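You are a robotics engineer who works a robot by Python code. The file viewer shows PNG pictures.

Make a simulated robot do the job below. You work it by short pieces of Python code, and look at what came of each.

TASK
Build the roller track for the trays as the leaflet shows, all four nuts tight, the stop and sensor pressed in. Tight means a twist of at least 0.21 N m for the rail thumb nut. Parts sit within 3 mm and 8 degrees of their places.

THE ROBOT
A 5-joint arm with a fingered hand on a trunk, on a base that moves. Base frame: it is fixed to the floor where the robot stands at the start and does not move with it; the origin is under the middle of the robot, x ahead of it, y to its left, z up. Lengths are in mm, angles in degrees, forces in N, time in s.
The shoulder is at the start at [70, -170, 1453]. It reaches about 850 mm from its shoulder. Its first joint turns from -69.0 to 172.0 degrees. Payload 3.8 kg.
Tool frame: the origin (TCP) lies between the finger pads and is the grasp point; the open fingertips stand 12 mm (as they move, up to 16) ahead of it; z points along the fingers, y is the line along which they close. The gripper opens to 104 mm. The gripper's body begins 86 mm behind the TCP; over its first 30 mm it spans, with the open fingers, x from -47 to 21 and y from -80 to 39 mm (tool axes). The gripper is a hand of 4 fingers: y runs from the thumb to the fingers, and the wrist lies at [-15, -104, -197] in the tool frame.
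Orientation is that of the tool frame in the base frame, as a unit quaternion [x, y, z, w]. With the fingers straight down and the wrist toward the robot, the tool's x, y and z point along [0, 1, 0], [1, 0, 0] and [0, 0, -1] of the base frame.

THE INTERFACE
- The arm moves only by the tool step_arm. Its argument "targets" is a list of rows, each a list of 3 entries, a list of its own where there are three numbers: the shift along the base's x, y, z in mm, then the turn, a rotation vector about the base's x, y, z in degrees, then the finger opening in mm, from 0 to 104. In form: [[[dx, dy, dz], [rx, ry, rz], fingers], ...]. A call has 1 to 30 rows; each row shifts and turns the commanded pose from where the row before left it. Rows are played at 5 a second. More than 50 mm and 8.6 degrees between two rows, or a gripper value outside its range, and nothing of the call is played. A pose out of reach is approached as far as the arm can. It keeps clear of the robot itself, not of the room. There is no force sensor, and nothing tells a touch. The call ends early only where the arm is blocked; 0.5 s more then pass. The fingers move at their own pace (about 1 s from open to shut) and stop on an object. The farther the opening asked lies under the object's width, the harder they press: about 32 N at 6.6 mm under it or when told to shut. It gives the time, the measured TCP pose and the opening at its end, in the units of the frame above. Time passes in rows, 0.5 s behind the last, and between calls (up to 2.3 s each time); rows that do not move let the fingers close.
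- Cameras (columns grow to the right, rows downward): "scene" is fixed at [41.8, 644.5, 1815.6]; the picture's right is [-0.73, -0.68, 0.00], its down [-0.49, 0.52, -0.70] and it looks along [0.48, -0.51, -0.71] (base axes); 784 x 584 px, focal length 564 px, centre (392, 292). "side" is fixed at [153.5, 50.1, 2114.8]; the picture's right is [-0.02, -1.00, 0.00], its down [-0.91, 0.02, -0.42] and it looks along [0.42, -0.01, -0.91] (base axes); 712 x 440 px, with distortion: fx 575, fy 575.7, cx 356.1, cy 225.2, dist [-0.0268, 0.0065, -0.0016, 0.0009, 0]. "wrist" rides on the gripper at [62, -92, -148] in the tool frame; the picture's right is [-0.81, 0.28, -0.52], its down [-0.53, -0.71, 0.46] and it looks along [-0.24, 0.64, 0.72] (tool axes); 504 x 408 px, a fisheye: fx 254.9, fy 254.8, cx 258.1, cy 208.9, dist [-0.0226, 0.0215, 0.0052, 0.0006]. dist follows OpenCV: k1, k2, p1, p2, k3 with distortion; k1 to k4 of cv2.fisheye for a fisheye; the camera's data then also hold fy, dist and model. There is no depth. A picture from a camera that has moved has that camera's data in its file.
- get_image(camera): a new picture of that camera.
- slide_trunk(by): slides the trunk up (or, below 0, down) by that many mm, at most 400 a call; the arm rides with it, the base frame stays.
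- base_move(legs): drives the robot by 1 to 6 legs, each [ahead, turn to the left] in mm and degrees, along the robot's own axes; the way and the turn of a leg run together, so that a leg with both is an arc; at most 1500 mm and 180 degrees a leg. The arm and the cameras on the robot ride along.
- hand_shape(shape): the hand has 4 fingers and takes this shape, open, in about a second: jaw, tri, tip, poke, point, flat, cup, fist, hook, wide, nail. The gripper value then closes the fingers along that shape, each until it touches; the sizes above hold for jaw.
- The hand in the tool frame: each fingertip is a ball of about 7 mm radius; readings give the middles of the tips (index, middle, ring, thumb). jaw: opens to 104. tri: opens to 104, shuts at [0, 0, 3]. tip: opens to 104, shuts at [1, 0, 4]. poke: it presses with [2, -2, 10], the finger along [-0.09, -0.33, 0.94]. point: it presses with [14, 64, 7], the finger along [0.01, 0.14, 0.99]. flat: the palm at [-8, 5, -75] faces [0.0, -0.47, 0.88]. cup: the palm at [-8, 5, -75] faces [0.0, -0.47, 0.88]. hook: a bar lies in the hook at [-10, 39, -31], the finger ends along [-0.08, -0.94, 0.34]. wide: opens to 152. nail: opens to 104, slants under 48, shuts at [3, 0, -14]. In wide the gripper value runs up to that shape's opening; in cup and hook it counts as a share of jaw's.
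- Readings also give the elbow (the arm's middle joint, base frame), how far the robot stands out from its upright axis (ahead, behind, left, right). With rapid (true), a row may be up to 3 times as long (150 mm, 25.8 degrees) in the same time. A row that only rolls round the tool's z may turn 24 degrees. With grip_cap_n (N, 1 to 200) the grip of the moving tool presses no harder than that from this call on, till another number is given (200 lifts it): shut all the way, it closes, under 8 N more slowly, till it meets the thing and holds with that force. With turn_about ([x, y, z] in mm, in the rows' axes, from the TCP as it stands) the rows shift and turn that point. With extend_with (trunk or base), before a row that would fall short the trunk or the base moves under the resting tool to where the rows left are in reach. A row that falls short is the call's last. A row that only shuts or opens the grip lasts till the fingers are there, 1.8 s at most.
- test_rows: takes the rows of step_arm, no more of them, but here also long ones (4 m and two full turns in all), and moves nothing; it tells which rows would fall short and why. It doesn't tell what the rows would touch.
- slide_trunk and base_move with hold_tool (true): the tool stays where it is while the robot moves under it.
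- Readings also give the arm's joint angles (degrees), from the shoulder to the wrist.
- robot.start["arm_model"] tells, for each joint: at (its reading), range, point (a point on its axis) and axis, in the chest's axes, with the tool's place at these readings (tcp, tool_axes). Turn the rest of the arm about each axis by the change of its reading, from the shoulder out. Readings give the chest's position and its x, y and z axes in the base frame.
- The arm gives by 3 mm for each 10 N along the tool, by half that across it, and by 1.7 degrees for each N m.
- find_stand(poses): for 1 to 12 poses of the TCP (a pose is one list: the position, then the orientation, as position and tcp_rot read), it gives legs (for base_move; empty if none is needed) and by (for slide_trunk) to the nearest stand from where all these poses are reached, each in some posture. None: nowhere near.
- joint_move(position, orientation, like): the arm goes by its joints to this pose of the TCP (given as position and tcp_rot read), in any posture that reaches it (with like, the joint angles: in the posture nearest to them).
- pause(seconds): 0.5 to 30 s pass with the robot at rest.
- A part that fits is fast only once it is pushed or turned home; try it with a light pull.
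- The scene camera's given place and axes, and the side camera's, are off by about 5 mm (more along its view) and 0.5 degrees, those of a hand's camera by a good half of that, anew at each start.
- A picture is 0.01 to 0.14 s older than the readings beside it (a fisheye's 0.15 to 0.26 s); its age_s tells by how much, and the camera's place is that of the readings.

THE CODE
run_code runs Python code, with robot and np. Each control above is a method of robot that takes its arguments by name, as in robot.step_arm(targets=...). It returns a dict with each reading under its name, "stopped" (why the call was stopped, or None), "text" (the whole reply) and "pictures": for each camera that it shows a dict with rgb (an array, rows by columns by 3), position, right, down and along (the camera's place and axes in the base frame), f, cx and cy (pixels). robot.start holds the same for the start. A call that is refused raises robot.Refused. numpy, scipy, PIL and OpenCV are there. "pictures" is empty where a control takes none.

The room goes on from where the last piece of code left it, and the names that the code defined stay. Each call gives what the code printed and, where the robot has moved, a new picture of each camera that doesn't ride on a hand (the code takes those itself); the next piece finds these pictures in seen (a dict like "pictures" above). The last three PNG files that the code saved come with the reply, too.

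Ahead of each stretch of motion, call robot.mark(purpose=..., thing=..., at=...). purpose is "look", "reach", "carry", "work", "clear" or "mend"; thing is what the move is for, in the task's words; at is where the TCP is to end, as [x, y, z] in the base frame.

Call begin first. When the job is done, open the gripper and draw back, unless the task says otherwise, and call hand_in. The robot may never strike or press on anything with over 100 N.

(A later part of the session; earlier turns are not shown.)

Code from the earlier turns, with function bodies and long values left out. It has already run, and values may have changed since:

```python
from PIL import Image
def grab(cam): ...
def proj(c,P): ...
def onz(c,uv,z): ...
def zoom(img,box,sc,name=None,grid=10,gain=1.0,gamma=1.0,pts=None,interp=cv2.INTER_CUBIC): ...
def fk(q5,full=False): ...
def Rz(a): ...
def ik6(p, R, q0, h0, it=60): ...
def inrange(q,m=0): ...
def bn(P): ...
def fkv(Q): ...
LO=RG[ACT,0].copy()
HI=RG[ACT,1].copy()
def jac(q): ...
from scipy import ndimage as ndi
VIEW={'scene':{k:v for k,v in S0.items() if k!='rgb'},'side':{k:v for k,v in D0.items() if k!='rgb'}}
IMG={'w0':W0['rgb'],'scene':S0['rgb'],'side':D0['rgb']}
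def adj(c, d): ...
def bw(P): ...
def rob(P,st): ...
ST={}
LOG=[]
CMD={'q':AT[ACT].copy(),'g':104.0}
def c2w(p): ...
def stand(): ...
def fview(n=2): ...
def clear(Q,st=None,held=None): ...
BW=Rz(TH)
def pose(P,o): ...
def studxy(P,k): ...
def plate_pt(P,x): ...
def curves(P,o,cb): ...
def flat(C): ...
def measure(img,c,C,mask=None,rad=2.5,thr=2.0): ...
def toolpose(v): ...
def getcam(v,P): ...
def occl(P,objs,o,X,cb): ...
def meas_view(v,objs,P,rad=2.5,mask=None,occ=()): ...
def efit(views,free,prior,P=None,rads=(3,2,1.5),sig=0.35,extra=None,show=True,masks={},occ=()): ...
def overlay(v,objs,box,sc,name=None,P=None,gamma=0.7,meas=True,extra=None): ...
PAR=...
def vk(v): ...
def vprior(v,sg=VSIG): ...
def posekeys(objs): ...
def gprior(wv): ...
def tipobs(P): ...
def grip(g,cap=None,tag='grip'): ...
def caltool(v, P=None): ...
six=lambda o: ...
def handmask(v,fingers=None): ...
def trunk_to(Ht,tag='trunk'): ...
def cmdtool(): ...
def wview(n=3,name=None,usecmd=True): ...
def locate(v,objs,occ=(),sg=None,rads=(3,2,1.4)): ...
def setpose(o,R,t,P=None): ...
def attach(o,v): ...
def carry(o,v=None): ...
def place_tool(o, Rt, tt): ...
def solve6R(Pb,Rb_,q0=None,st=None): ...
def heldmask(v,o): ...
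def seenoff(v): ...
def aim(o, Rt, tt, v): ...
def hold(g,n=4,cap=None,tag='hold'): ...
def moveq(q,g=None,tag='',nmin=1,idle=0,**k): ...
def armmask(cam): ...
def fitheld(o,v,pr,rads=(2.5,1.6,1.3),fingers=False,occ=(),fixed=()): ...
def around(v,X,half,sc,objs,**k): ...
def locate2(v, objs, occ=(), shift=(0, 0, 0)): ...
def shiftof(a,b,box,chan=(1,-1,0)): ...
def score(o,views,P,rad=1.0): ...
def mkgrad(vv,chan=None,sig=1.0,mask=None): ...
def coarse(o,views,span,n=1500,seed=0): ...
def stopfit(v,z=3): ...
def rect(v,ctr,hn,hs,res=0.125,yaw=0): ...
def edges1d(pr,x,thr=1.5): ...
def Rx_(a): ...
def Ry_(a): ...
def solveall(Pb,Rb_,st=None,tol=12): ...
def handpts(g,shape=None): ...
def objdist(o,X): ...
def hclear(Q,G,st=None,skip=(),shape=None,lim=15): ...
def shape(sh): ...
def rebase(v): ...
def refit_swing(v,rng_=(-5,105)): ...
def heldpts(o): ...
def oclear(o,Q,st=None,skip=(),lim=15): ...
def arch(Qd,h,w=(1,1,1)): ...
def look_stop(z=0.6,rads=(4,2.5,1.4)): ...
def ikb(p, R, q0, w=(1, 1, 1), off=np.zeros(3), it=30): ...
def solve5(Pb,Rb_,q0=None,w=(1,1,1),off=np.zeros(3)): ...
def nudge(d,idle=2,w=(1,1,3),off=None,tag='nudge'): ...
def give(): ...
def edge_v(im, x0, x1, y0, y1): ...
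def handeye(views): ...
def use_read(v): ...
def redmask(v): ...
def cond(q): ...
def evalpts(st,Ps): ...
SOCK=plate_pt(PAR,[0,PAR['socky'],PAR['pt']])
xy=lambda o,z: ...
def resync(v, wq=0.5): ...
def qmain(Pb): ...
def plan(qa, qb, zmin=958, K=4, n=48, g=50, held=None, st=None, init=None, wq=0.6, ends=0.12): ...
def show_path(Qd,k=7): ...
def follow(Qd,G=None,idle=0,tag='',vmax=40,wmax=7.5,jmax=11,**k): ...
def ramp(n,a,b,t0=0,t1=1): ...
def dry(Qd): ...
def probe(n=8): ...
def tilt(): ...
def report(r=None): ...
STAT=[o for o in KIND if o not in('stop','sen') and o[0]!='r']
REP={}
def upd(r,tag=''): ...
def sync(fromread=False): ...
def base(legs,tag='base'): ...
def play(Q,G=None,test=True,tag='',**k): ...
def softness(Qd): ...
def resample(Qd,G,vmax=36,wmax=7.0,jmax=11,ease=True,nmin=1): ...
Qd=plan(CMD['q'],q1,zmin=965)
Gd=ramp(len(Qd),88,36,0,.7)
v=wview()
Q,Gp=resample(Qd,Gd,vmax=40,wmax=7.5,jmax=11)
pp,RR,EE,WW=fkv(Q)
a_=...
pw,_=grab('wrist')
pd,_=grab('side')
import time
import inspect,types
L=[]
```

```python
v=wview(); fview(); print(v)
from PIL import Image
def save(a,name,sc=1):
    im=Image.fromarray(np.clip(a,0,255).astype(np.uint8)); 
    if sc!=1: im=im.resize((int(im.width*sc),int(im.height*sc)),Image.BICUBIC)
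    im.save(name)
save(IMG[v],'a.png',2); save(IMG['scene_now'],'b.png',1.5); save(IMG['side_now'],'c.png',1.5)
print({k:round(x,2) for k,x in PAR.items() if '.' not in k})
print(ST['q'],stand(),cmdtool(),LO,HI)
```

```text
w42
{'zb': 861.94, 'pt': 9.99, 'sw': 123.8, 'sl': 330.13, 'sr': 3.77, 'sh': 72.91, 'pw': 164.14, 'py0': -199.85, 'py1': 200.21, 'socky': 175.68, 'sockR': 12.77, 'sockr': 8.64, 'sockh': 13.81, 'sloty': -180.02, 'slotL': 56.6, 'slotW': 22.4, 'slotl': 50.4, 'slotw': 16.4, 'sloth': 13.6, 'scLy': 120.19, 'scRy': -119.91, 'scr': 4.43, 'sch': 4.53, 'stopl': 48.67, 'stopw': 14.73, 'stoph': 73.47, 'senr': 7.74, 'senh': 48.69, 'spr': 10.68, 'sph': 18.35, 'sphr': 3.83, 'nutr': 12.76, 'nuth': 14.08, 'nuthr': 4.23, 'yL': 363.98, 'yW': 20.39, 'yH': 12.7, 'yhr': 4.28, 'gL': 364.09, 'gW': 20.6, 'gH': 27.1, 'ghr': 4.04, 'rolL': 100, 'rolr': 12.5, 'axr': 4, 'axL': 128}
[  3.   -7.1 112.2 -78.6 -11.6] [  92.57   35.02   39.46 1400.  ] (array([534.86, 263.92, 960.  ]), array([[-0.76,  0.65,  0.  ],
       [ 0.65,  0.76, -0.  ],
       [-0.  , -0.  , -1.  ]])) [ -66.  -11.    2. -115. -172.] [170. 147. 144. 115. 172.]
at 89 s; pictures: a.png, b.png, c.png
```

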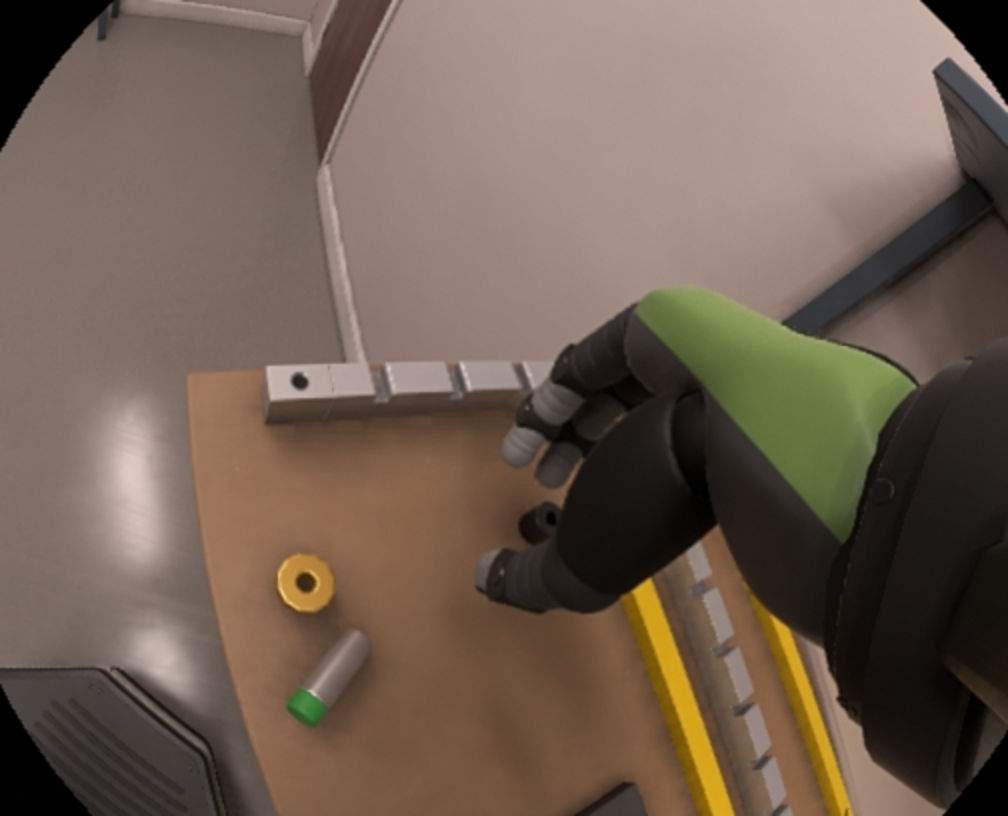

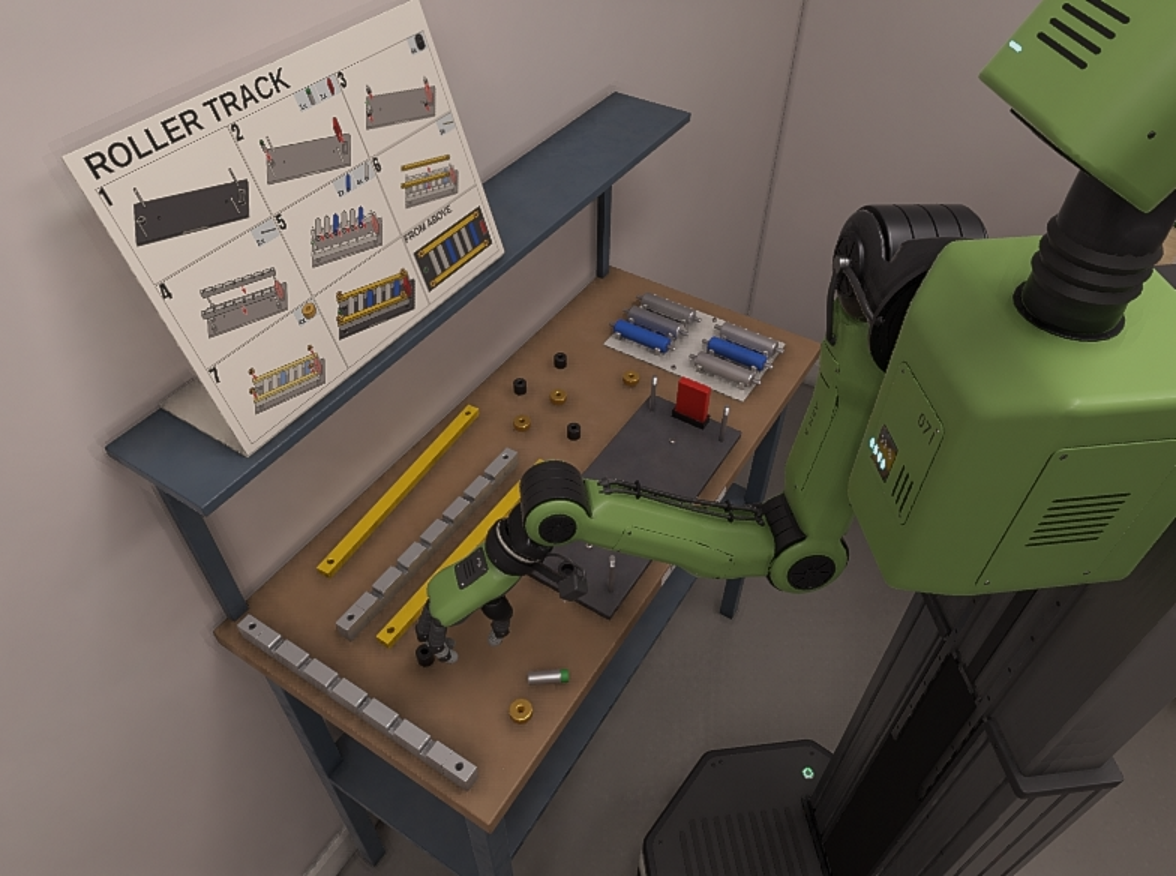

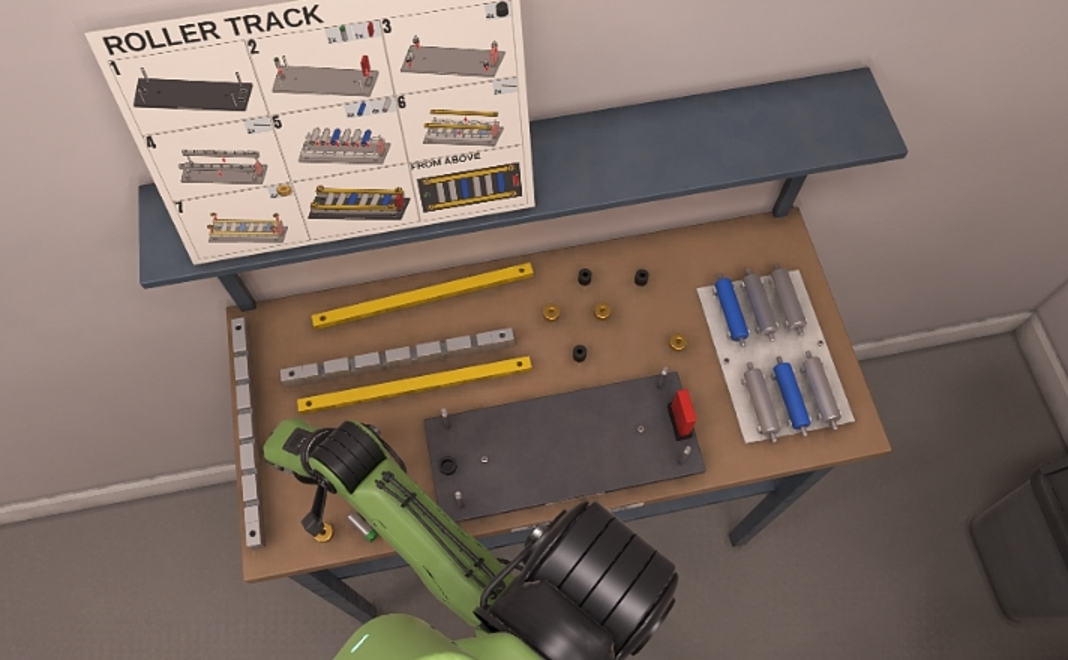

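```python
print(STAT)
p,R=locate(v,STAT)
```

```text
['plate', 'sock', 'slot', 'scL', 'scR', 'stFL', 'stNL', 'stFR', 'stNR', 'sp1', 'n1', 'sp2', 'n2', 'sp3', 'n3', 'sp4', 'n4', 'y1', 'y2', 'g1', 'g2']
w42 n {'plate': 4, 'sp1': 26, 'n1': 39, 'y1': 40, 'y2': 50, 'g1': 52, 'g2': 61} 
   seen tcp [535.68 264.07 960.86] seen-cmd [0.82 0.15 0.86] [ 0.22  0.05 -0.14] sd [0.23 0.25 0.19 0.05 0.04 0.02]
at 89 s; pictures: none, as the robot has not moved
```

```python
cw=getcam(v,PAR); zc=PAR['zb']+PAR['senr']
A=onz(cw,np.array([[358/2,643/2]]),zc); Bc=onz(cw,np.array([[305/2,710/2]]),zc); print(A,Bc,np.linalg.norm(A-Bc))
d=(Bc-A)/np.linalg.norm(Bc-A); mid=(A+Bc)/2
def set_lying(o,mid,ang):
    d=np.array([np.cos(np.radians(ang)),np.sin(np.radians(ang)),0]); x=np.array([0,0,1.]); R=np.c_[x,np.cross(d,x),d]
    setpose(o,R,np.r_[mid[:2],zc]-d*PAR['senh']/2)
set_lying('sen',mid,np.degrees(np.arctan2(d[1],d[0])))
print(six('sen'))
def ex(P):
    R,t=pose(P,'sen'); return np.array([(t[2]-zc)/0.3,(t[2]+R[2,2]*P['senh']-zc)/0.3])
efit({v:['sen'],'scene_now':['sen'],'side_now':['sen']},['sen.x','sen.y','sen.z','sen.rx','sen.ry'],{},extra=ex,rads=(4,2.5,1.5))
Rs,ts=pose(PAR,'sen'); print(ts,ts+Rs[:,2]*PAR['senh'],np.degrees(np.arctan2(Rs[1,2],Rs[0,2])))
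X=ts+Rs[:,2]*24
im=np.hstack([around(v,X,30,8,['sen']),around('scene_now',X,24,10,['sen']),around('side_now',X,24,10,['sen'])]); Image.fromarray(im).save('a.png')
```

```text
[488.73 234.46 869.68] [454.81 210.54 869.68] 41.5039109476022
['sen.x', 'sen.y', 'sen.z', 'sen.rx', 'sen.ry', 'sen.yaw']
fit n=99 med|r|=0.38 sen.x=490.01(0.15) sen.y=237.24(0.17) sen.z=7.80(0.28) sen.rx=53.98(0.65) sen.ry=-71.66(0.48)
[490.01 237.24 869.74] [451.13 207.94 869.98] -143.0063655063491
at 89 s; pictures: a.png
```

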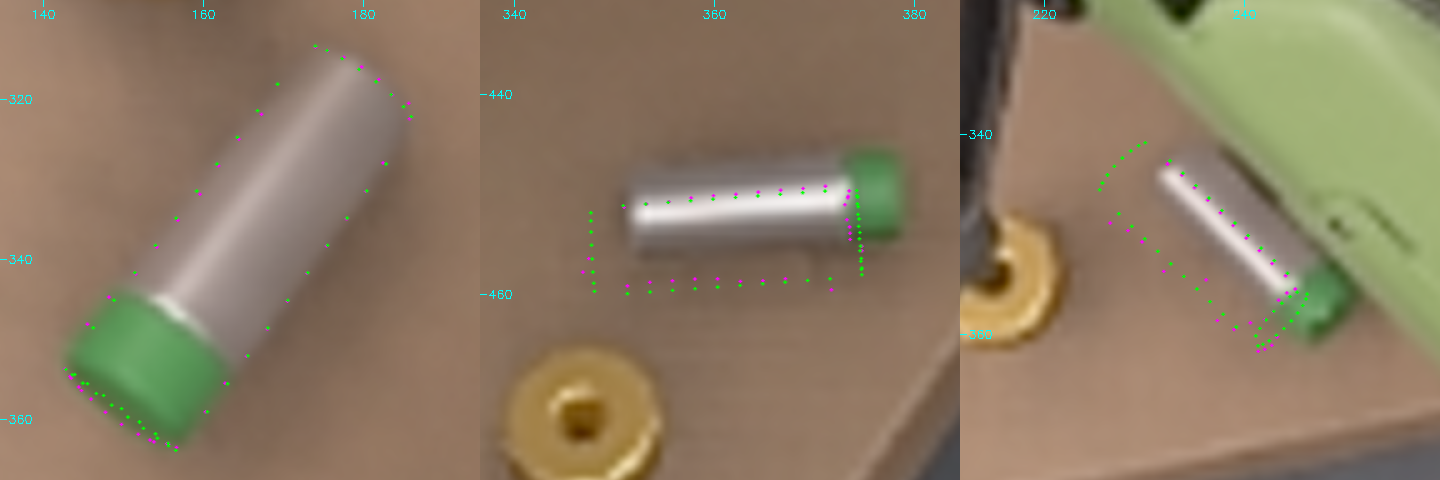

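```python
for c in ('wrist','scene','side'):
    r=robot.get_image(camera=c); pc=r['pictures'][c]; print(c,{k:x for k,x in pc.items() if k in('age_s',)},r.get('clock'),r['text'][:200].replace('\n',' | '))
def greenpos(img,cam):
    a=img.astype(np.float32); m=(a[...,1]-a[...,0]>30)&(a[...,1]-a[...,2]>20)&(a[...,1]-a[...,0]>1.0*np.abs(a[...,0]-a[...,2])+18)
    lab,n=ndi.label(m); out=[]
    for i in range(1,n+1):
        yy,xx=np.where(lab==i)
        if 8<len(xx)<900:
            X=onz(cam,np.array([[xx.mean(),yy.mean()]]),PAR['zb']+9)
            if 400<X[0]<900 and -600<X[1]<400: out.append((len(xx),X.round(1)))
    return out
for k in (v,'scene_now','side_now'): print(k,greenpos(IMG[k],getcam(k,PAR)))
```

```text
wrist {'age_s': 0.23} None taken
scene {'age_s': 0.063} None taken
side {'age_s': 0.058} None taken
w42 [(192, array([455.8, 212.2, 870.9]))]
scene_now [(27, array([452.9, 200.6, 870.9]))]
side_now [(21, array([453.1, 200.1, 870.9]))]
at 89 s; pictures: none, as the robot has not moved
```

```python
def ends(o='sen'):
    Rs,ts=pose(PAR,o); return ts,ts+Rs[:,2]*PAR['senh'],np.degrees(np.arctan2(Rs[1,2],Rs[0,2]))
efit({v:['sen']},['sen.x','sen.y','sen.z','sen.rx','sen.ry'],{},extra=ex,rads=(2.5,1.5)); print('wrist',ends())
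cs=getcam('scene',PAR); cd=getcam('side',PAR)
for c,pp in((cs,[[351.5,451.3],[379,449.8]]),(cd,[[233.5,342.5],[249.5,358.3]])):
    E=onz(c,np.array(pp),zc); print(E,np.linalg.norm(E[1]-E[0]),np.degrees(np.arctan2(*(E[1]-E[0])[[1,0]])))
print([k for k in IMG if k.startswith('scene') or k.startswith('side')][-8:])
print([(t,s_['clock']) for t,s_,_ in LOG[-6:]])
im=np.vstack([np.hstack([zoom(IMG[k],(320,420,420,490),6) for k in('scene_41','scene_42')]),np.hstack([zoom(IMG[k],(200,315,300,385),6) for k in('side_41','side_42')])]) if 'scene_41' in IMG else None
if im is not None: Image.fromarray(im).save('a.png')
```

```text
fit n=44 med|r|=0.39 sen.x=489.70(0.16) sen.y=236.54(0.20) sen.z=7.79(0.29) sen.rx=53.33(0.67) sen.ry=-72.53(0.52)
wrist (array([489.7 , 236.54, 869.73]), array([450.47, 207.7 , 869.71]), np.float64(-143.674099597466))
[[489.47 226.44 869.68]
 [448.55 196.68 869.68]] 50.595358468152504 -143.97415569675638
[[489.84 225.43 869.68]
 [448.69 195.38 869.68]] 50.946875858565754 -143.86855118716824
['scene_38', 'side_38', 'scene_40', 'side_40', 'scene_41', 'side_41', 'scene_42', 'side_42']
[('tri', 81.0), ('base', 82.8), ('base', 84.2), ('over sensor', 85.4), ('', 85.4), ('over sensor', 89.1)]
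at 89 s; pictures: a.png
```

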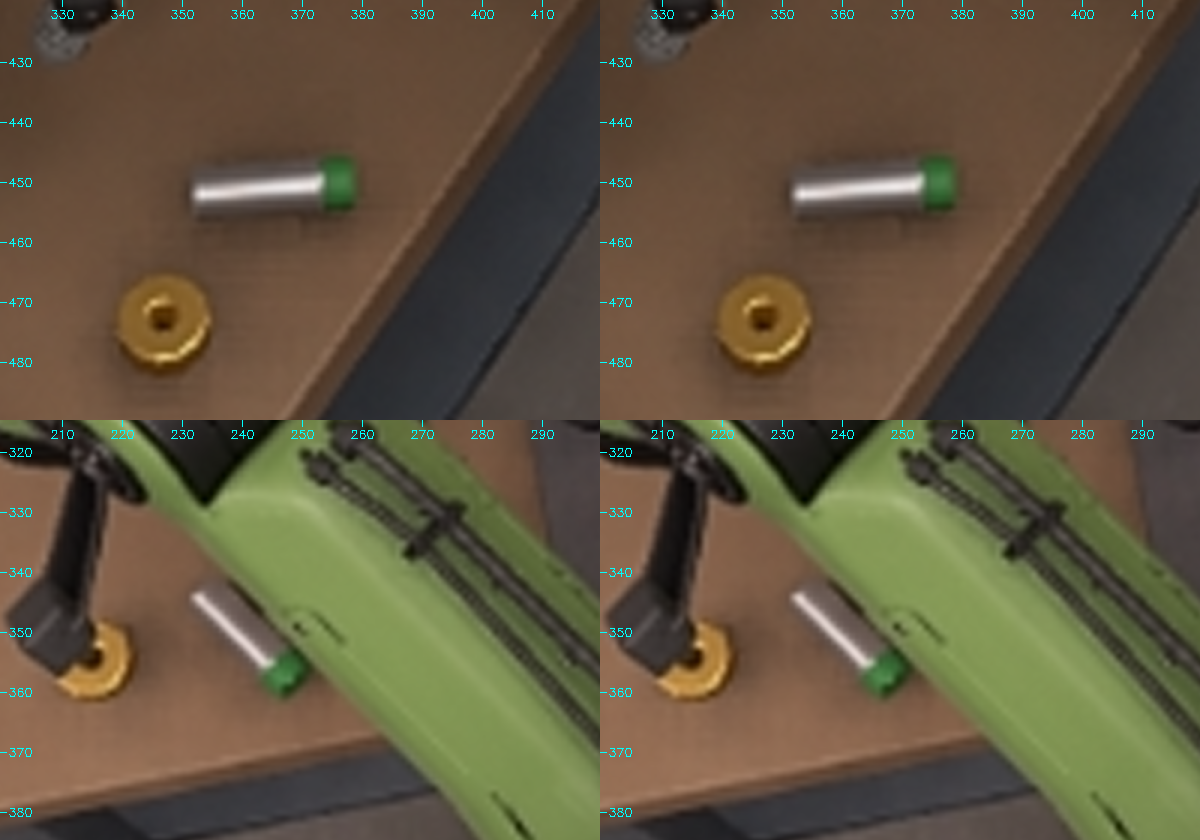

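```python
r=robot.pause(seconds=0.5); upd(r,'pause'); report(r)
v=wview(); fview()
for k in (v,'scene_now','side_now'): print(k,greenpos(IMG[k],getcam(k,PAR)))
save(IMG[v],'a.png',2)
```

```text
t 89.8 stand [  92.6   35.    39.5 1400. ] tcp [536.2 263.7 960.5] yaw 49.1 grip 34.3 | r-c [ 1.4 -0.2  0.5] dq [-0.1  0.   0.3  0.1  0.4] flex -0.0
w43 [(150, array([447.1, 193.6, 870.9]))]
scene_now [(26, array([446.8, 195. , 870.9]))]
side_now [(21, array([448.1, 194.7, 870.9]))]
at 90 s; pictures: scene, side, a.png
```

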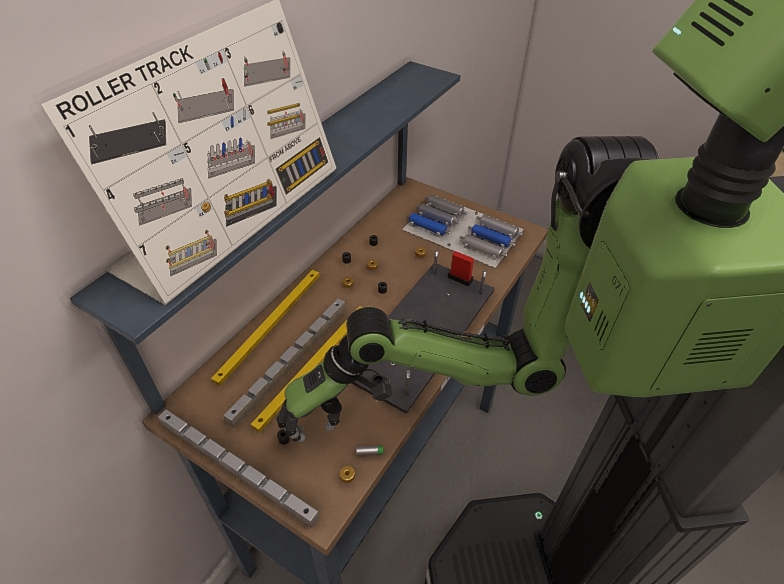

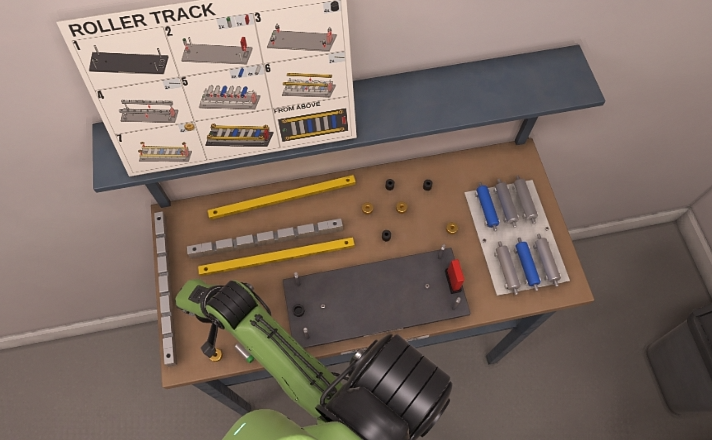

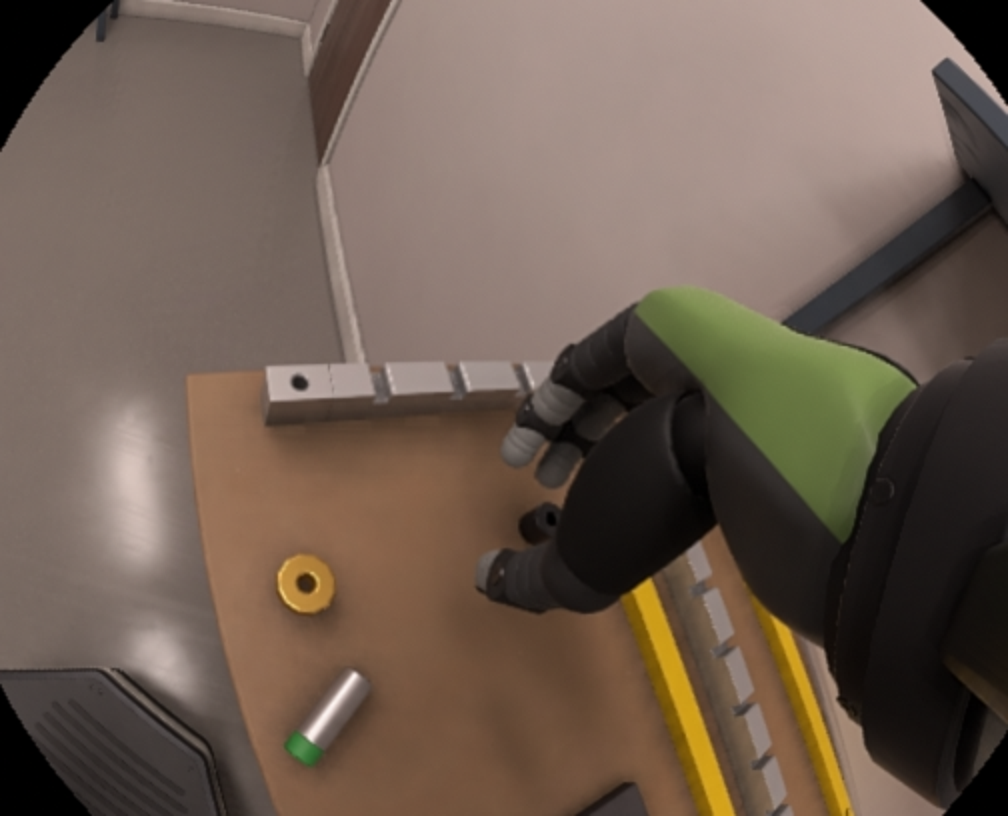

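```python
locate(v,STAT)
set_lying('sen',np.array([464.,207.]),-144)
efit({v:['sen']},['sen.x','sen.y','sen.z','sen.rx','sen.ry'],{},extra=ex,rads=(4,2.5,1.5)); print('wrist',ends())
Rs,ts=pose(PAR,'sen'); X=ts+Rs[:,2]*24
im=np.hstack([around(v,X,30,8,['sen']),around('scene_now',X,24,10,['sen']),around('side_now',X,24,10,['sen'])]); Image.fromarray(im).save('a.png')
```

```text
w43 n {'plate': 3, 'sp1': 25, 'n1': 41, 'y1': 40, 'y2': 50, 'g1': 51, 'g2': 59} 
   seen tcp [535.66 264.3  960.8 ] seen-cmd [0.8  0.38 0.8 ] [ 0.27  0.05 -0.2 ] sd [0.24 0.25 0.19 0.05 0.05 0.03]
fit n=43 med|r|=0.17 sen.x=483.52(0.15) sen.y=219.47(0.19) sen.z=7.66(0.28) sen.rx=51.25(0.62) sen.ry=-73.93(0.47)
wrist (array([483.52, 219.47, 869.6 ]), array([443.51, 191.73, 869.64]), np.float64(-145.26601475354448))
at 90 s; pictures: a.png
```

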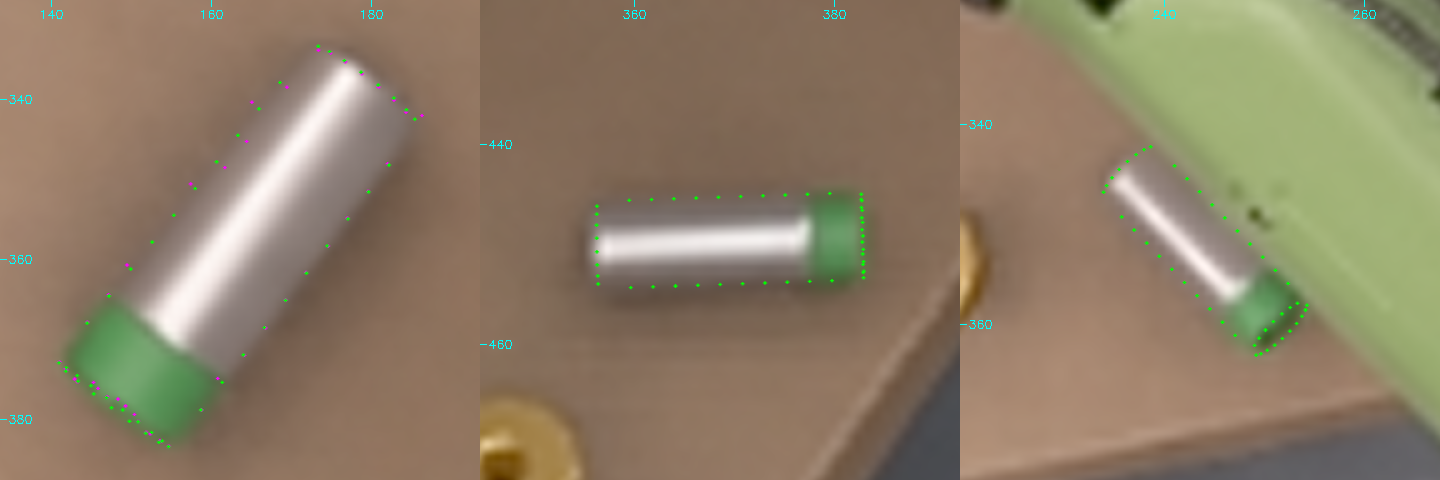

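```python
print(robot.start['arm_model'])
mE,cE,_=ends(); a_=(mE-cE); a_[2]=0; a_/=np.linalg.norm(a_); left=np.array([-a_[1],a_[0],0])
def Rpick(al,sg):
    z=np.cos(np.radians(al))*a_-np.sin(np.radians(al))*np.array([0,0,1.]); y=sg*left; return np.c_[np.cross(y,z),y,z]
```

```text
{'at': [-53.01, 75.86, 0.0, 115.12, 0.0, -25.13, 75.86], 'range': [[-66.0, 170.0], [-23.0, 147.0], [0.0, 0.0], [2.0, 144.0], [0.0, 0.0], [-115.0, 115.0], [-172.0, 172.0]], 'point': [[70.0, -100.0, 0.1], [70.0, -169.2, 0.1], [50.1, -268.0, -14.8], [21.6, -498.4, -73.4], [80.8, -487.1, -147.3], [201.8, -407.8, -274.7], [234.9, -407.8, -318.6]], 'axis': [[0.0, -1.0, 0.0003], [-0.6017, 0.0002, 0.7987], [0.0, 0.0, 0.0], [0.7745, -0.2442, 0.5836], [0.0, 0.0, 0.0], [0.7745, -0.2442, 0.5836], [0.6017, -0.0003, -0.7987]], 'slides': [False, False, False, False, False, False, False], 'tcp': [306.2, -392.9, -472.0], 'tool_axes': [[0.0001, 1.0, -0.0003], [1.0, -0.0001, -0.0001], [-0.0001, -0.0003, -1.0]]}
at 90 s; pictures: none, as the robot has not moved
```

```python
rng=np.random.default_rng(0)
def allik(Pb,Rb_,st,n=40):
    R=Rz(-st[2])@Rb_; pr=rob(Pb,st); out=[]
    for i in range(n):
        q0=rng.uniform(LO,HI); q0[0]=rng.uniform(-60,70)
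        q,h,ok=ik6(pr,R,q0,1400.,it=40); q[4]=(q[4]+180)%360-180
        if ok and inrange(q,1) and 1000<h<1488 and not any(np.abs(q-o[0]).max()<3 for o in out): out.append((q,h))
    return out
Pp=cE+a_*9
st0=stand()
t0=time.time()
for sg in(-1,1):
  for al in(20,30,45,60,75,90):
    for hd in(20,39.5,55,70,85):
        S_=allik(Pp,Rpick(al,sg),[st0[0],st0[1],hd,1400],n=14)
        for q,h in S_: print(sg,al,hd,q.round(0),round(h))
print(time.time()-t0)
```

```text
1 30 70 [-41.  17.  93.  16. -57.] 1444
1 45 70 [-50.  33. 119. -11. -34.] 1367
1 60 70 [-55.  59. 132. -24.  -2.] 1314
1 60 85 [-51.  33.  99.  -1. -16.] 1463
1 75 70 [-59.  82. 131. -18.  29.] 1303
1 75 85 [-61.  56. 113.  -7.  15.] 1398
1 90 55 [-46. 125. 134.   0.  70.] 1184
1 90 70 [-62.  98. 123.  -4.  50.] 1303
14.326303005218506
at 90 s; pictures: none, as the robot has not moved
```

```python
print(ST['fingertips'])
for t,s_,_ in LOG:
    if s_['shape']=='tip': print(t,s_['grip_width'],s_['fingertips'][0],s_['fingertips'][3],s_['fingertips'][1],s_['fingertips'][2])
def ikaxis(Pb,atool,off,st,q0,dirb=np.array([0,0,-1.]),it=60):
    # tool point off at Pb (bench), tool direction atool along dirb
    pr=rob(Pb,st)-[0,0,st[3]]; d_=Rz(-st[2])@dirb; q=np.array(q0,float)
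    for k in range(it):
        pp,RR,Jp,Jr=jac(q); o=RR@off; aa=RR@atool
        Jo=Jp+np.cross(Jr.T,o).T*np.pi/180; Ja=np.cross(Jr.T,aa).T*np.pi/180
        e=np.r_[pr-pp-o,300*(d_-aa)]
        if np.linalg.norm(e)<0.01: return q,True
        J=np.vstack([Jo,300*Ja]); d=np.linalg.solve(J.T@J+1e-3*np.eye(5),J.T@e); q+=d*min(1,12/max(np.abs(d).max(),1e-9))
    return q,False
print(rob(np.array([500,0,900.]),st0))
for al in(30,35,40,45):
    for hd in(58,62,66,70,75):
        q,h,ok=ik6(rob(Pp,[st0[0],st0[1],hd,0]),Rz(-hd)@Rpick(al,1),[-45,25,105,0,-45],1400.)
        print('pick',al,hd,q.round(0),round(h),ok,inrange(q,1))
```

```text
[[8.4, 24.6, 3.7], [-9.3, 24.6, 4.2], [-25.4, -7.0, -55.3], [0.0, -25.4, 3.3]]
tip 96.0 [0.2, 53.2, 4.3] [0.3, -57.0, 2.0] [-8.9, -3.1, -46.1] [-25.5, -6.8, -55.7]
over fallen stop 66.3 [0.5, 39.6, 4.0] [0.2, -41.3, 3.3] [-9.4, -4.6, -47.2] [-25.4, -6.5, -54.6]
trunk 66.3 [0.5, 39.6, 4.0] [0.2, -41.3, 3.3] [-9.4, -4.6, -47.2] [-25.4, -6.5, -54.6]
trunk 66.3 [0.5, 39.6, 4.0] [0.2, -41.3, 3.3] [-9.4, -4.6, -47.2] [-25.4, -6.5, -54.6]
grip 46.3 [-0.3, 27.1, 3.8] [0.0, -34.7, 3.2] [-8.7, -3.3, -51.9] [-25.0, -6.8, -59.6]
hold 46.2 [-0.3, 27.1, 3.8] [0.0, -34.7, 3.2] [-9.7, -2.6, -54.4] [-24.7, -6.7, -61.7]
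trunk 46.0 [-0.3, 27.1, 3.8] [0.0, -34.7, 3.2] [-9.7, -2.6, -54.4] [-24.7, -6.7, -61.7]
hold 44.5 [-0.3, 27.1, 3.8] [-1.1, -33.9, 3.1] [-9.0, -2.2, -51.8] [-24.6, -6.2, -60.5]
hold 44.4 [-0.4, 26.4, 3.8] [-0.4, -33.6, 2.6] [-8.6, -2.8, -57.0] [-25.1, -5.3, -64.6]
trunk 44.4 [-0.4, 26.4, 3.8] [-0.4, -33.6, 2.6] [-8.5, -2.1, -58.1] [-25.4, -3.9, -66.4]
upright 44.3 [-0.4, 26.4, 3.8] [1.4, -32.4, 2.6] [-8.5, -2.1, -58.1] [-25.4, -3.9, -66.4]
level 44.0 [-0.4, 26.4, 3.8] [-0.5, -33.8, 3.1] [-8.5, -2.1, -58.1] [-25.4, -3.9, -66.4]
trunk 44.0 [-0.4, 26.4, 3.8] [-0.5, -33.8, 3.1] [-8.5, -2.1, -58.1] [-25.4, -3.9, -66.4]
settle 44.0 [-0.4, 26.4, 3.8] [-0.5, -33.8, 3.1] [-8.5, -2.1, -58.1] [-25.4, -3.9, -66.4]
trim 44.0 [-0.4, 26.4, 3.8] [-0.5, -33.8, 3.1] [-8.5, -2.1, -58.1] [-25.4, -3.9, -66.4]
nudge 44.0 [-0.4, 26.4, 3.8] [-0.5, -33.8, 3.1] [-8.5, -2.1, -58.1] [-25.4, -3.9, -66.4]
trunk 44.3 [-0.4, 26.4, 3.8] [0.5, -33.0, 3.5] [-8.5, -2.1, -58.1] [-25.4, -3.9, -66.4]
trunk 44.3 [-0.4, 26.4, 3.8] [0.5, -33.0, 3.5] [-8.5, -2.1, -58.1] [-25.4, -3.9, -66.4]
grip 57.0 [0.0, 34.5, 3.4] [0.1, -37.2, 3.1] [-9.2, -4.3, -49.4] [-25.3, -7.3, -56.5]
trunk 55.9 [0.0, 34.5, 3.4] [-0.2, -35.7, 2.8] [-8.5, -4.0, -47.3] [-24.7, -7.4, -54.6]
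over stop 0.2 [1.8, 2.7, 3.7] [0.0, -10.0, 3.0] [-8.5, -4.0, -47.3] [-24.7, -7.4, -54.6]
trunk 0.2 [1.8, 2.7, 3.7] [-1.2, -7.8, 3.8] [-9.5, -2.7, -50.9] [-24.9, -5.7, -57.6]
trunk 0.2 [5.1, -6.2, 0.5] [-5.9, 0.8, -0.2] [-9.4, -2.0, -60.2] [-24.5, -3.8, -65.6]
trunk 0.2 [3.4, -3.9, 1.5] [-6.9, -1.4, 1.9] [-9.2, -4.0, -47.8] [-25.2, -6.3, -57.1]
open over stop 55.8 [-0.5, 35.1, 4.3] [-0.1, -36.9, 2.7] [-8.4, -4.3, -47.2] [-25.2, -6.4, -56.2]
trunk 57.7 [-0.5, 35.1, 4.3] [-0.1, -36.9, 2.7] [-8.4, -4.3, -47.2] [-25.2, -6.4, -56.2]
grip 45.5 [0.0, 27.6, 4.7] [0.7, -32.8, 3.2] [-8.9, -3.6, -52.6] [-24.8, -6.7, -59.1]
hold 45.7 [0.0, 27.6, 4.7] [0.7, -32.8, 3.2] [-8.9, -3.6, -52.6] [-25.1, -5.9, -60.3]
trunk 45.4 [0.0, 27.6, 4.7] [0.7, -32.8, 3.2] [-8.9, -3.6, -52.6] [-25.1, -5.9, -60.3]
settle 45.4 [0.0, 27.6, 4.7] [0.7, -32.8, 3.2] [-8.9, -3.6, -52.6] [-25.1, -5.9, -60.3]
grip 60.3 [0.5, 36.2, 4.0] [0.0, -36.7, 2.2] [-9.2, -3.4, -46.6] [-24.3, -7.5, -56.0]
trunk 60.3 [0.5, 36.2, 4.0] [0.0, -36.7, 2.2] [-9.2, -3.4, -46.6] [-25.4, -7.0, -55.3]
[ 292.32 -285.97  900.  ]
pick 30 58 [-49.  35. 140. -21. -47.] 1232 True True
pick 30 62 [-50.  28. 127.  -9. -52.] 1300 True True
pick 30 66 [-47.  22. 112.   3. -55.] 1368 True True
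pick 30 70 [-41.  17.  93.  16. -57.] 1444 True True
pick 30 75 [-27.  12.  55.  38. -59.] 1551 True True
pick 35 58 [-48.  42. 145. -29. -37.] 1219 True False
pick 35 62 [-50.  33. 132. -16. -44.] 1287 True True
pick 35 66 [-49.  26. 119.  -5. -48.] 1350 True True
pick 35 70 [-45.  21. 103.   6. -51.] 1418 True True
pick 35 75 [-35.  15.  74.  24. -53.] 1515 True True
pick 40 58 [-47.  52. 149. -36. -25.] 1203 True False
pick 40 62 [-50.  40. 137. -24. -34.] 1271 True True
pick 40 66 [-50.  32. 125. -13. -40.] 1331 True True
pick 40 70 [-48.  26. 111.  -3. -43.] 1392 True True
pick 40 75 [-41.  19.  90.  11. -46.] 1477 True True
pick 45 58 [-47.  64. 151. -40. -11.] 1191 True False
pick 45 62 [-50.  49. 141. -30. -23.] 1255 True True
pick 45 66 [-51.  40. 130. -20. -30.] 1312 True True
pick 45 70 [-50.  33. 119. -11. -34.] 1367 True True
pick 45 75 [-46.  25. 102.   1. -38.] 1440 True True
at 90 s; pictures: none, as the robot has not moved
```

```python
print(SOCK)
for al in(0,15,30,40):
    at=np.array([-np.sin(np.radians(al)),0,np.cos(np.radians(al))]); off=np.array([0,0,3.5])+39.7*at
    for hd in(15,26,39,50,60,68):
      for H in (1400,):
        st=[st0[0],st0[1],hd,H]; sols=[]
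        for i in range(12):
            q0=rng.uniform(LO,HI); q0[0]=rng.uniform(-40,30); q,ok=ikaxis(np.r_[SOCK[:2],873.],at,off,st,q0); q[4]=(q[4]+180)%360-180
            if ok and inrange(q,1) and not any(np.abs(q-o).max()<2 for o in sols): sols.append(q)
        for q in sols:
            R=Rz(hd)@fk(q)[1]; print(al,hd,H,q.round(0),'ydir %.0f'%np.degrees(np.arctan2(R[1,1],R[0,1])),hclear(q,13,st,skip=('sen',),shape='tip',lim=20),'soft %.2f'%softness([q])[0])
cc=adj(VIEW[v],np.array([PAR[k] for k in vk('wrist')])); p,R=toolpose(v)
for al in(0,15,30,40):
    at=np.array([-np.sin(np.radians(al)),0,np.cos(np.radians(al))]); print(al,proj(cc,[p+R@(np.array([0,0,3.5])+t*at) for t in(-9,0,20,39.7)]).round(0).tolist())
print('thumb',proj(cc,[p+R@x for x in np.array([[0,-16,3],[0,-26,-10],[0,-31,-28.],[0,15,4]])]).round(0).tolist())
```

```text
[531.22  75.3  871.93]
0 15 1400 [ -7. -12. 113. -70. -20.] ydir 30 {'sock': 19.3, 'stFL': 9.6, 'stNL': 18.9} soft 1.22
0 26 1400 [-12.   0. 119. -69.   0.] ydir 26 {'sock': 19.3, 'stFL': 9.9, 'stNL': 17.5} soft 1.19
0 39 1400 [-21.  17. 124. -68.  27.] ydir 23 {'sock': 19.3, 'stFL': 10.3, 'stNL': 16.7} soft 1.05
0 50 1400 [-33.  34. 126. -63.  52.] ydir 25 {'sock': 19.3, 'stFL': 9.9, 'stNL': 17.3} soft 0.84
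0 60 1400 [-62.  83. 110.   2.  50.] ydir 98 {'sock': 19.2} soft 1.00
0 68 1400 [ -32.   36.  125. -110.  124.] ydir -41 {'sock': 19.3, 'stFL': 14.6} soft 1.09
15 15 1400 [-10. -10. 114. -65.   8.] ydir 7 {'sock': 19.3, 'stFL': 9.1, 'stNL': 15.1} soft 1.19
15 26 1400 [-15.   3. 119. -64.  28.] ydir 5 {'sock': 19.3, 'stFL': 8.2, 'stNL': 14.4} soft 1.14
15 39 1400 [-25.  20. 123. -61.  54.] ydir 5 {'sock': 19.2, 'stFL': 8.5, 'stNL': 14.7} soft 0.99
15 50 1400 [-39.  41. 124. -50.  77.] ydir 14 {'sock': 19.2, 'stFL': 12.3, 'stNL': 18.3} soft 0.81
15 60 1400 [-61.  79. 106.   6.  73.] ydir 77 {'sock': 19.2, 'stFL': 13.8} soft 1.02
30 15 1400 [-16. -10. 114. -52.  31.] ydir -12 {'sock': 19.2, 'stFL': 9.2, 'stNL': 7.8} soft 1.12
30 26 1400 [-21.   4. 118. -51.  49.] ydir -10 {'sock': 19.2, 'stFL': 7.9, 'stNL': 8.8} soft 1.08
30 39 1400 [-31.  24. 121. -45.  73.] ydir -3 {'sock': 19.2, 'stFL': 4.8, 'stNL': 12.5} soft 0.97
30 50 1400 [-46.  51. 116. -22.  92.] ydir 20 {'sock': 19.2, 'stFL': 5.7} soft 0.96
30 60 1400 [-58.  71. 100.  15.  88.] ydir 60 {'sock': 19.1, 'stFL': 4.6} soft 1.06
30 68 1400 [-64.  76.  90.  33.  80.] ydir 82 {'sock': 19.1, 'stFL': 2.8} soft 1.24
40 15 1400 [-20. -10. 113. -40.  43.] ydir -22 {'sock': 19.2, 'stFL': 19.7, 'stNL': 1.1} soft 1.08
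40 26 1400 [-25.   5. 116. -39.  60.] ydir -16 {'sock': 19.1, 'stFL': 15.3, 'stNL': 4.7} soft 1.04
40 39 1400 [-34.  27. 117. -30.  83.] ydir -4 {'sock': 19.1, 'stFL': 6.7, 'stNL': 13.6} soft 0.98
40 50 1400 [-47.  51. 108.  -5.  97.] ydir 22 {'sock': 19.1, 'stFL': 2.8} soft 0.99
40 60 1400 [-55.  64.  94.  23.  96.] ydir 51 {'sock': 19.1, 'stFL': -7.1} soft 1.09
40 68 1400 [-60.  67.  85.  38.  91.] ydir 68 {'sock': 19.1, 'stFL': 4.8} soft 1.23
0 [[264.0, 252.0], [258.0, 256.0], [245.0, 264.0], [234.0, 270.0]]
15 [[261.0, 251.0], [258.0, 256.0], [250.0, 267.0], [244.0, 275.0]]
30 [[258.0, 250.0], [258.0, 256.0], [257.0, 269.0], [256.0, 279.0]]
40 [[256.0, 249.0], [258.0, 256.0], [261.0, 270.0], [263.0, 281.0]]
thumb [[252.0, 275.0], [257.0, 283.0], [271.0, 283.0], [263.0, 241.0]]
at 90 s; pictures: none, as the robot has not moved
```

```python
Pp=cE+a_*10; Pp[2]=PAR['zb']+9.0
robot.mark(purpose='mend',thing='sensor',at=bw(Pp).round(0).tolist())
shape('tip')
base([(0,70.3-stand()[2])])
PIN=np.array([0.2,0,3.6]); EY=np.array([0,1.,0])
st=stand()
qp,ok=ikaxis(Pp,EY,PIN,st,[-48,26,111,-3,-43],dirb=left); print(qp,ok)
R_=Rz(st[2])@fk(qp)[1]; print('alpha',np.degrees(np.arctan2(-R_[2,2],R_[:,2]@a_)))
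qh,ok=ikaxis(Pp+[0,0,38]-a_*12,EY,PIN,st,qp,dirb=left); print(qh,ok)
R_=Rz(st[2])@fk(qh)[1]; print('alpha',np.degrees(np.arctan2(-R_[2,2],R_[:,2]@a_)))
Qd=plan(CMD['q'],qh,zmin=925,g=70); show_path(Qd,9); G=ramp(len(Qd),104,38,0,0.7)
print(hclear(Qd,G,lim=30),clear(Qd))
```

```text
tip 92.3 [[0.0, 57.7, 3.4], [-8.9, -4.0, -43.3], [-25.4, -7.0, -55.3], [0.1, -56.7, 1.9]]
sync [0.3 0.2 1.5] off sheet [ 0.4 -0.3  1.5]
t 92.8 stand [  92.5   34.9   70.8 1400. ] tcp [351.9 459.3 960.5] yaw 80.6 grip 98.1 | r-c [ 0.1 -1.1 -1. ] dq [ 0.   0.   0.3 -0.1  0.1] flex -0.0
[-48.17  26.55 111.24  -3.63 -41.35] True
alpha 41.53018232004684
[-53.08  36.33 123.06 -15.   -27.85] True
alpha 49.79033403990844
[[351, 460, 960], [364, 430, 953], [378, 394, 948], [392, 357, 944], [404, 319, 942], [415, 285, 941], [422, 254, 940], [429, 225, 933], [440, 189, 912]]
{} {'bench': 71}
at 93 s; pictures: scene, side
```

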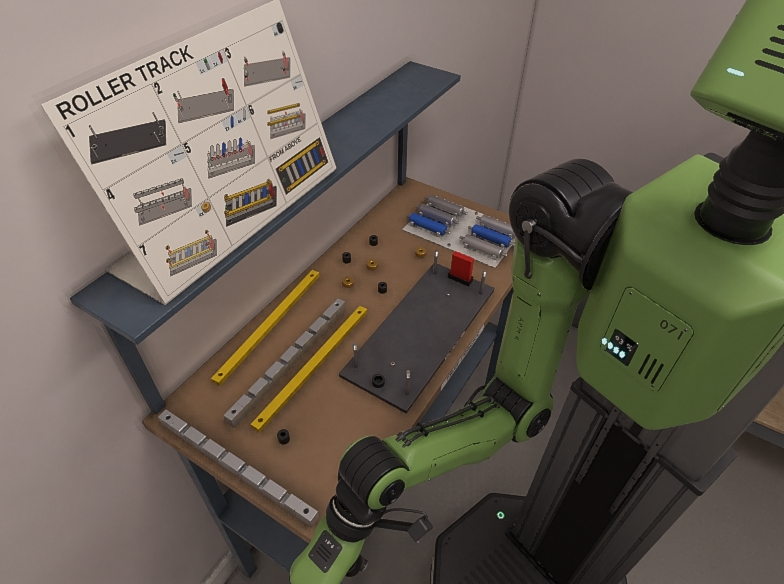

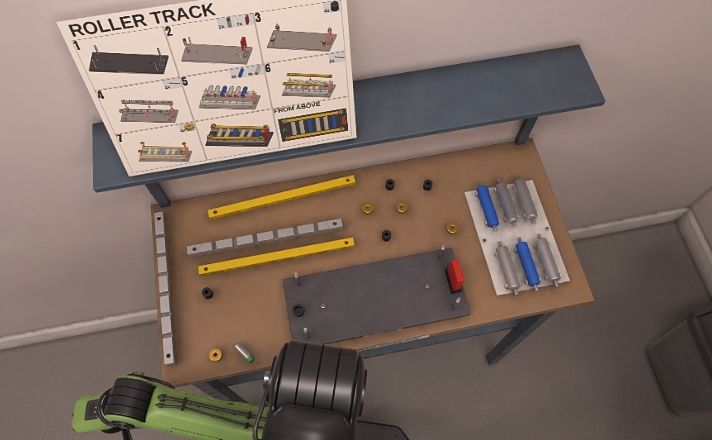

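```python
fview(3); IMG['scene_free1']=IMG['scene_now']; IMG['side_free1']=IMG['side_now']
print(greenpos(IMG['side_now'],getcam('side',PAR)))
follow(Qd,G,idle=1,tag='over lying sensor')
v=wview(); fview(); 
locate(v,STAT,occ=('sen',))
print(ST['fingertips'])
overlay(v,STAT+['sen'],(0,0,504,408),2,'a.png')
```

```text
[(22, array([448. , 194.5, 870.9]))]
t 99.7 stand [  92.5   34.9   70.8 1400. ] tcp [438.3 188.  910.6] yaw 124.7 grip 38.2 | r-c [-1.7 -1.3 -1.2] dq [-0.1 -0.4 -0.2  0.6 -0.3] flex -0.2
w44 n {'plate': 10, 'stNL': 5, 'sp1': 51, 'n1': 33, 'y1': 30, 'g1': 18, 'g2': 28} 
   seen tcp [439.63 188.96 910.83] seen-cmd [-0.45 -0.39 -0.99] [ 0.08 -0.07 -0.07] sd [0.25 0.22 0.21 0.03 0.05 0.04]
[[-0.5, 25.6, 3.6], [-9.1, -4.2, -46.5], [-25.4, -7.0, -55.3], [0.4, -26.4, 3.2]]
at 100 s; pictures: scene, side, a.png
```

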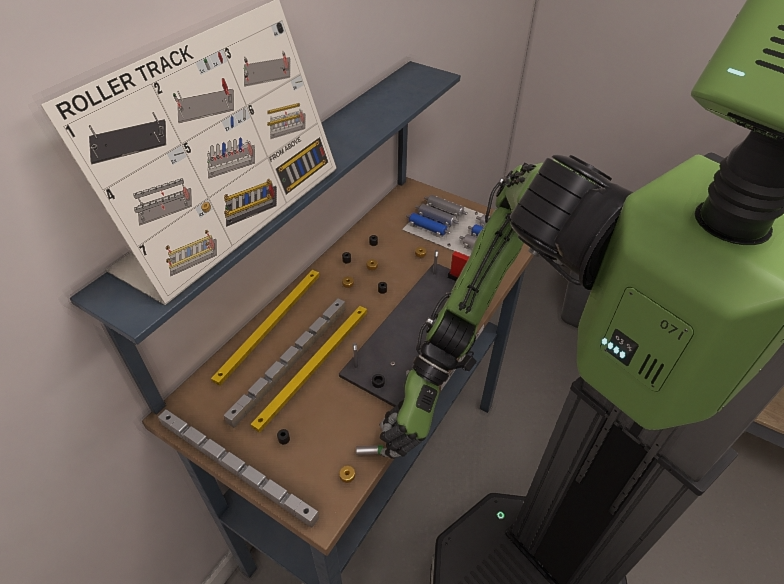

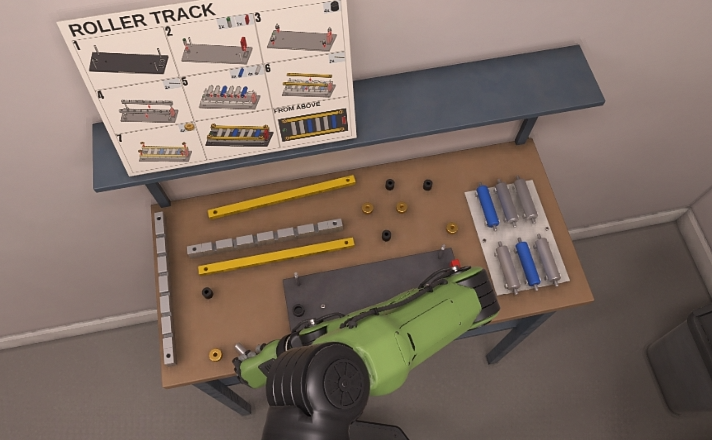

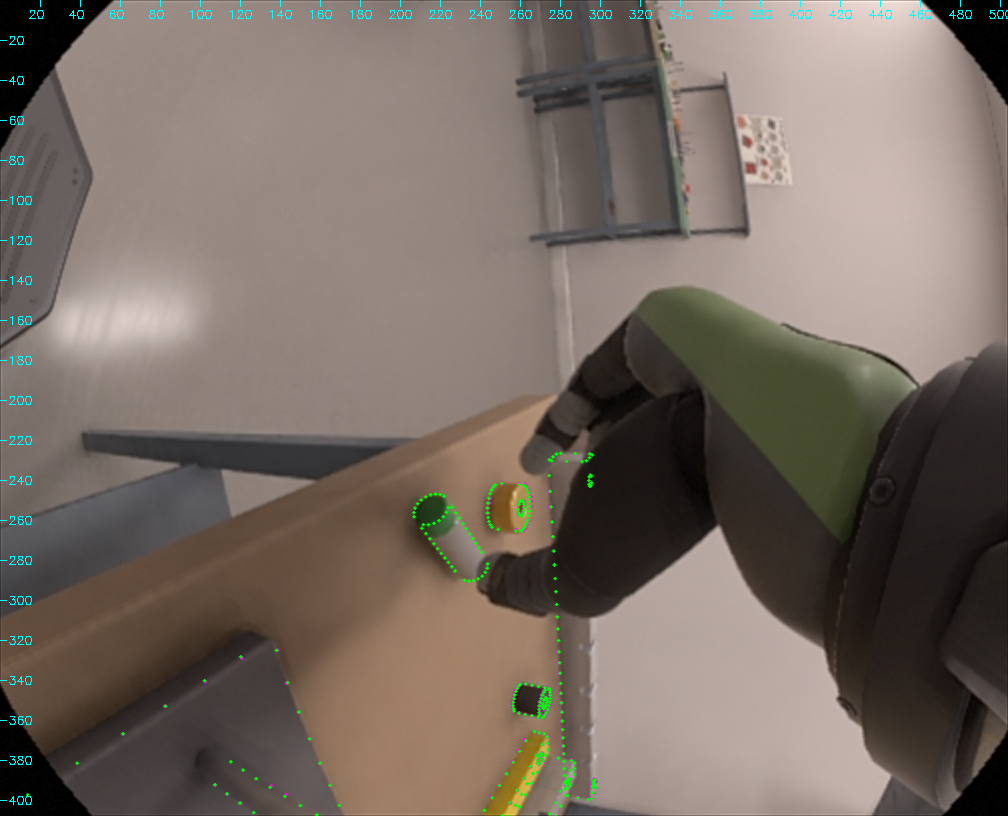

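```python
print(ends()); 
P2=dict(PAR); efit({v:['sen'],'w43':['sen']},['sen.x','sen.y','sen.z','sen.rx','sen.ry'],{},extra=ex,rads=(2,1.4)); print(ends())
mE,cE,_=ends(); a_=(mE-cE); a_[2]=0; a_/=np.linalg.norm(a_); left=np.array([-a_[1],a_[0],0])
Pp=cE+a_*10; Pp[2]=PAR['zb']+9.0
dp,dR=seenoff(v); st=stand()
def axpath(P0,P1,atool,off,dirb,q0=None,n=20,dirb0=None):
    q=CMD['q'].copy() if q0 is None else np.array(q0); Q=[]
    for t in np.linspace(0,1,n):
        d=dirb if dirb0 is None else (dirb0*(1-t)+dirb*t); d=d/np.linalg.norm(d)
        q,ok=ikaxis(P0*(1-t)+P1*t,atool,off,stand(),q,dirb=d); assert ok and inrange(q,0.5),(t,q); Q.append(q)
    return np.array(Q)
p,R=cmdtool()
Qd=axpath(p+R@PIN,Pp-dp,EY,PIN,left,dirb0=R[:,1]); print(Qd[-1],hclear(Qd,38,lim=20))
follow(Qd,idle=1,vmax=14,tag='down to sensor')
v=wview(); locate(v,STAT,occ=('sen',)); p,R=caltool(v); print('pinch vs aim',p+R@PIN-Pp,(p+R@PIN-Pp)@left)
around(v,Pp,50,8,['sen'],name='a.png')
```

```text
(array([483.52, 219.47, 869.6 ]), array([443.51, 191.73, 869.64]), np.float64(-145.26601475354448))
fit n=76 med|r|=0.32 sen.x=483.46(0.12) sen.y=219.69(0.14) sen.z=7.71(0.21) sen.rx=52.41(0.42) sen.ry=-73.45(0.40)
(array([483.46, 219.69, 869.65]), array([443.83, 191.41, 869.45]), np.float64(-144.49193139656202))
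[-48.29  26.8  110.9   -2.51 -42.03] {'sen': 10.8, 'bench': 2.1}
t 101.9 stand [  92.5   34.9   70.8 1400. ] tcp [449.9 197.3 873.9] yaw 125.5 grip 38.2 | r-c [-0.4  1.2 -0.5] dq [ 0.1 -0.1  0.2 -0.2 -0.1] flex -0.1
w45 n {'plate': 7, 'sp1': 47, 'y1': 20, 'g1': 13, 'g2': 20} 
   seen tcp [450.47 195.35 875.07] seen-cmd [ 0.16 -0.75  0.64] [ 0.07 -0.11 -0.16] sd [0.22 0.3  0.44 0.04 0.04 0.05]
pinch vs aim [ 0.62 -0.37  1.63] -0.6601034409454504
at 102 s; pictures: scene, side, a.png
```

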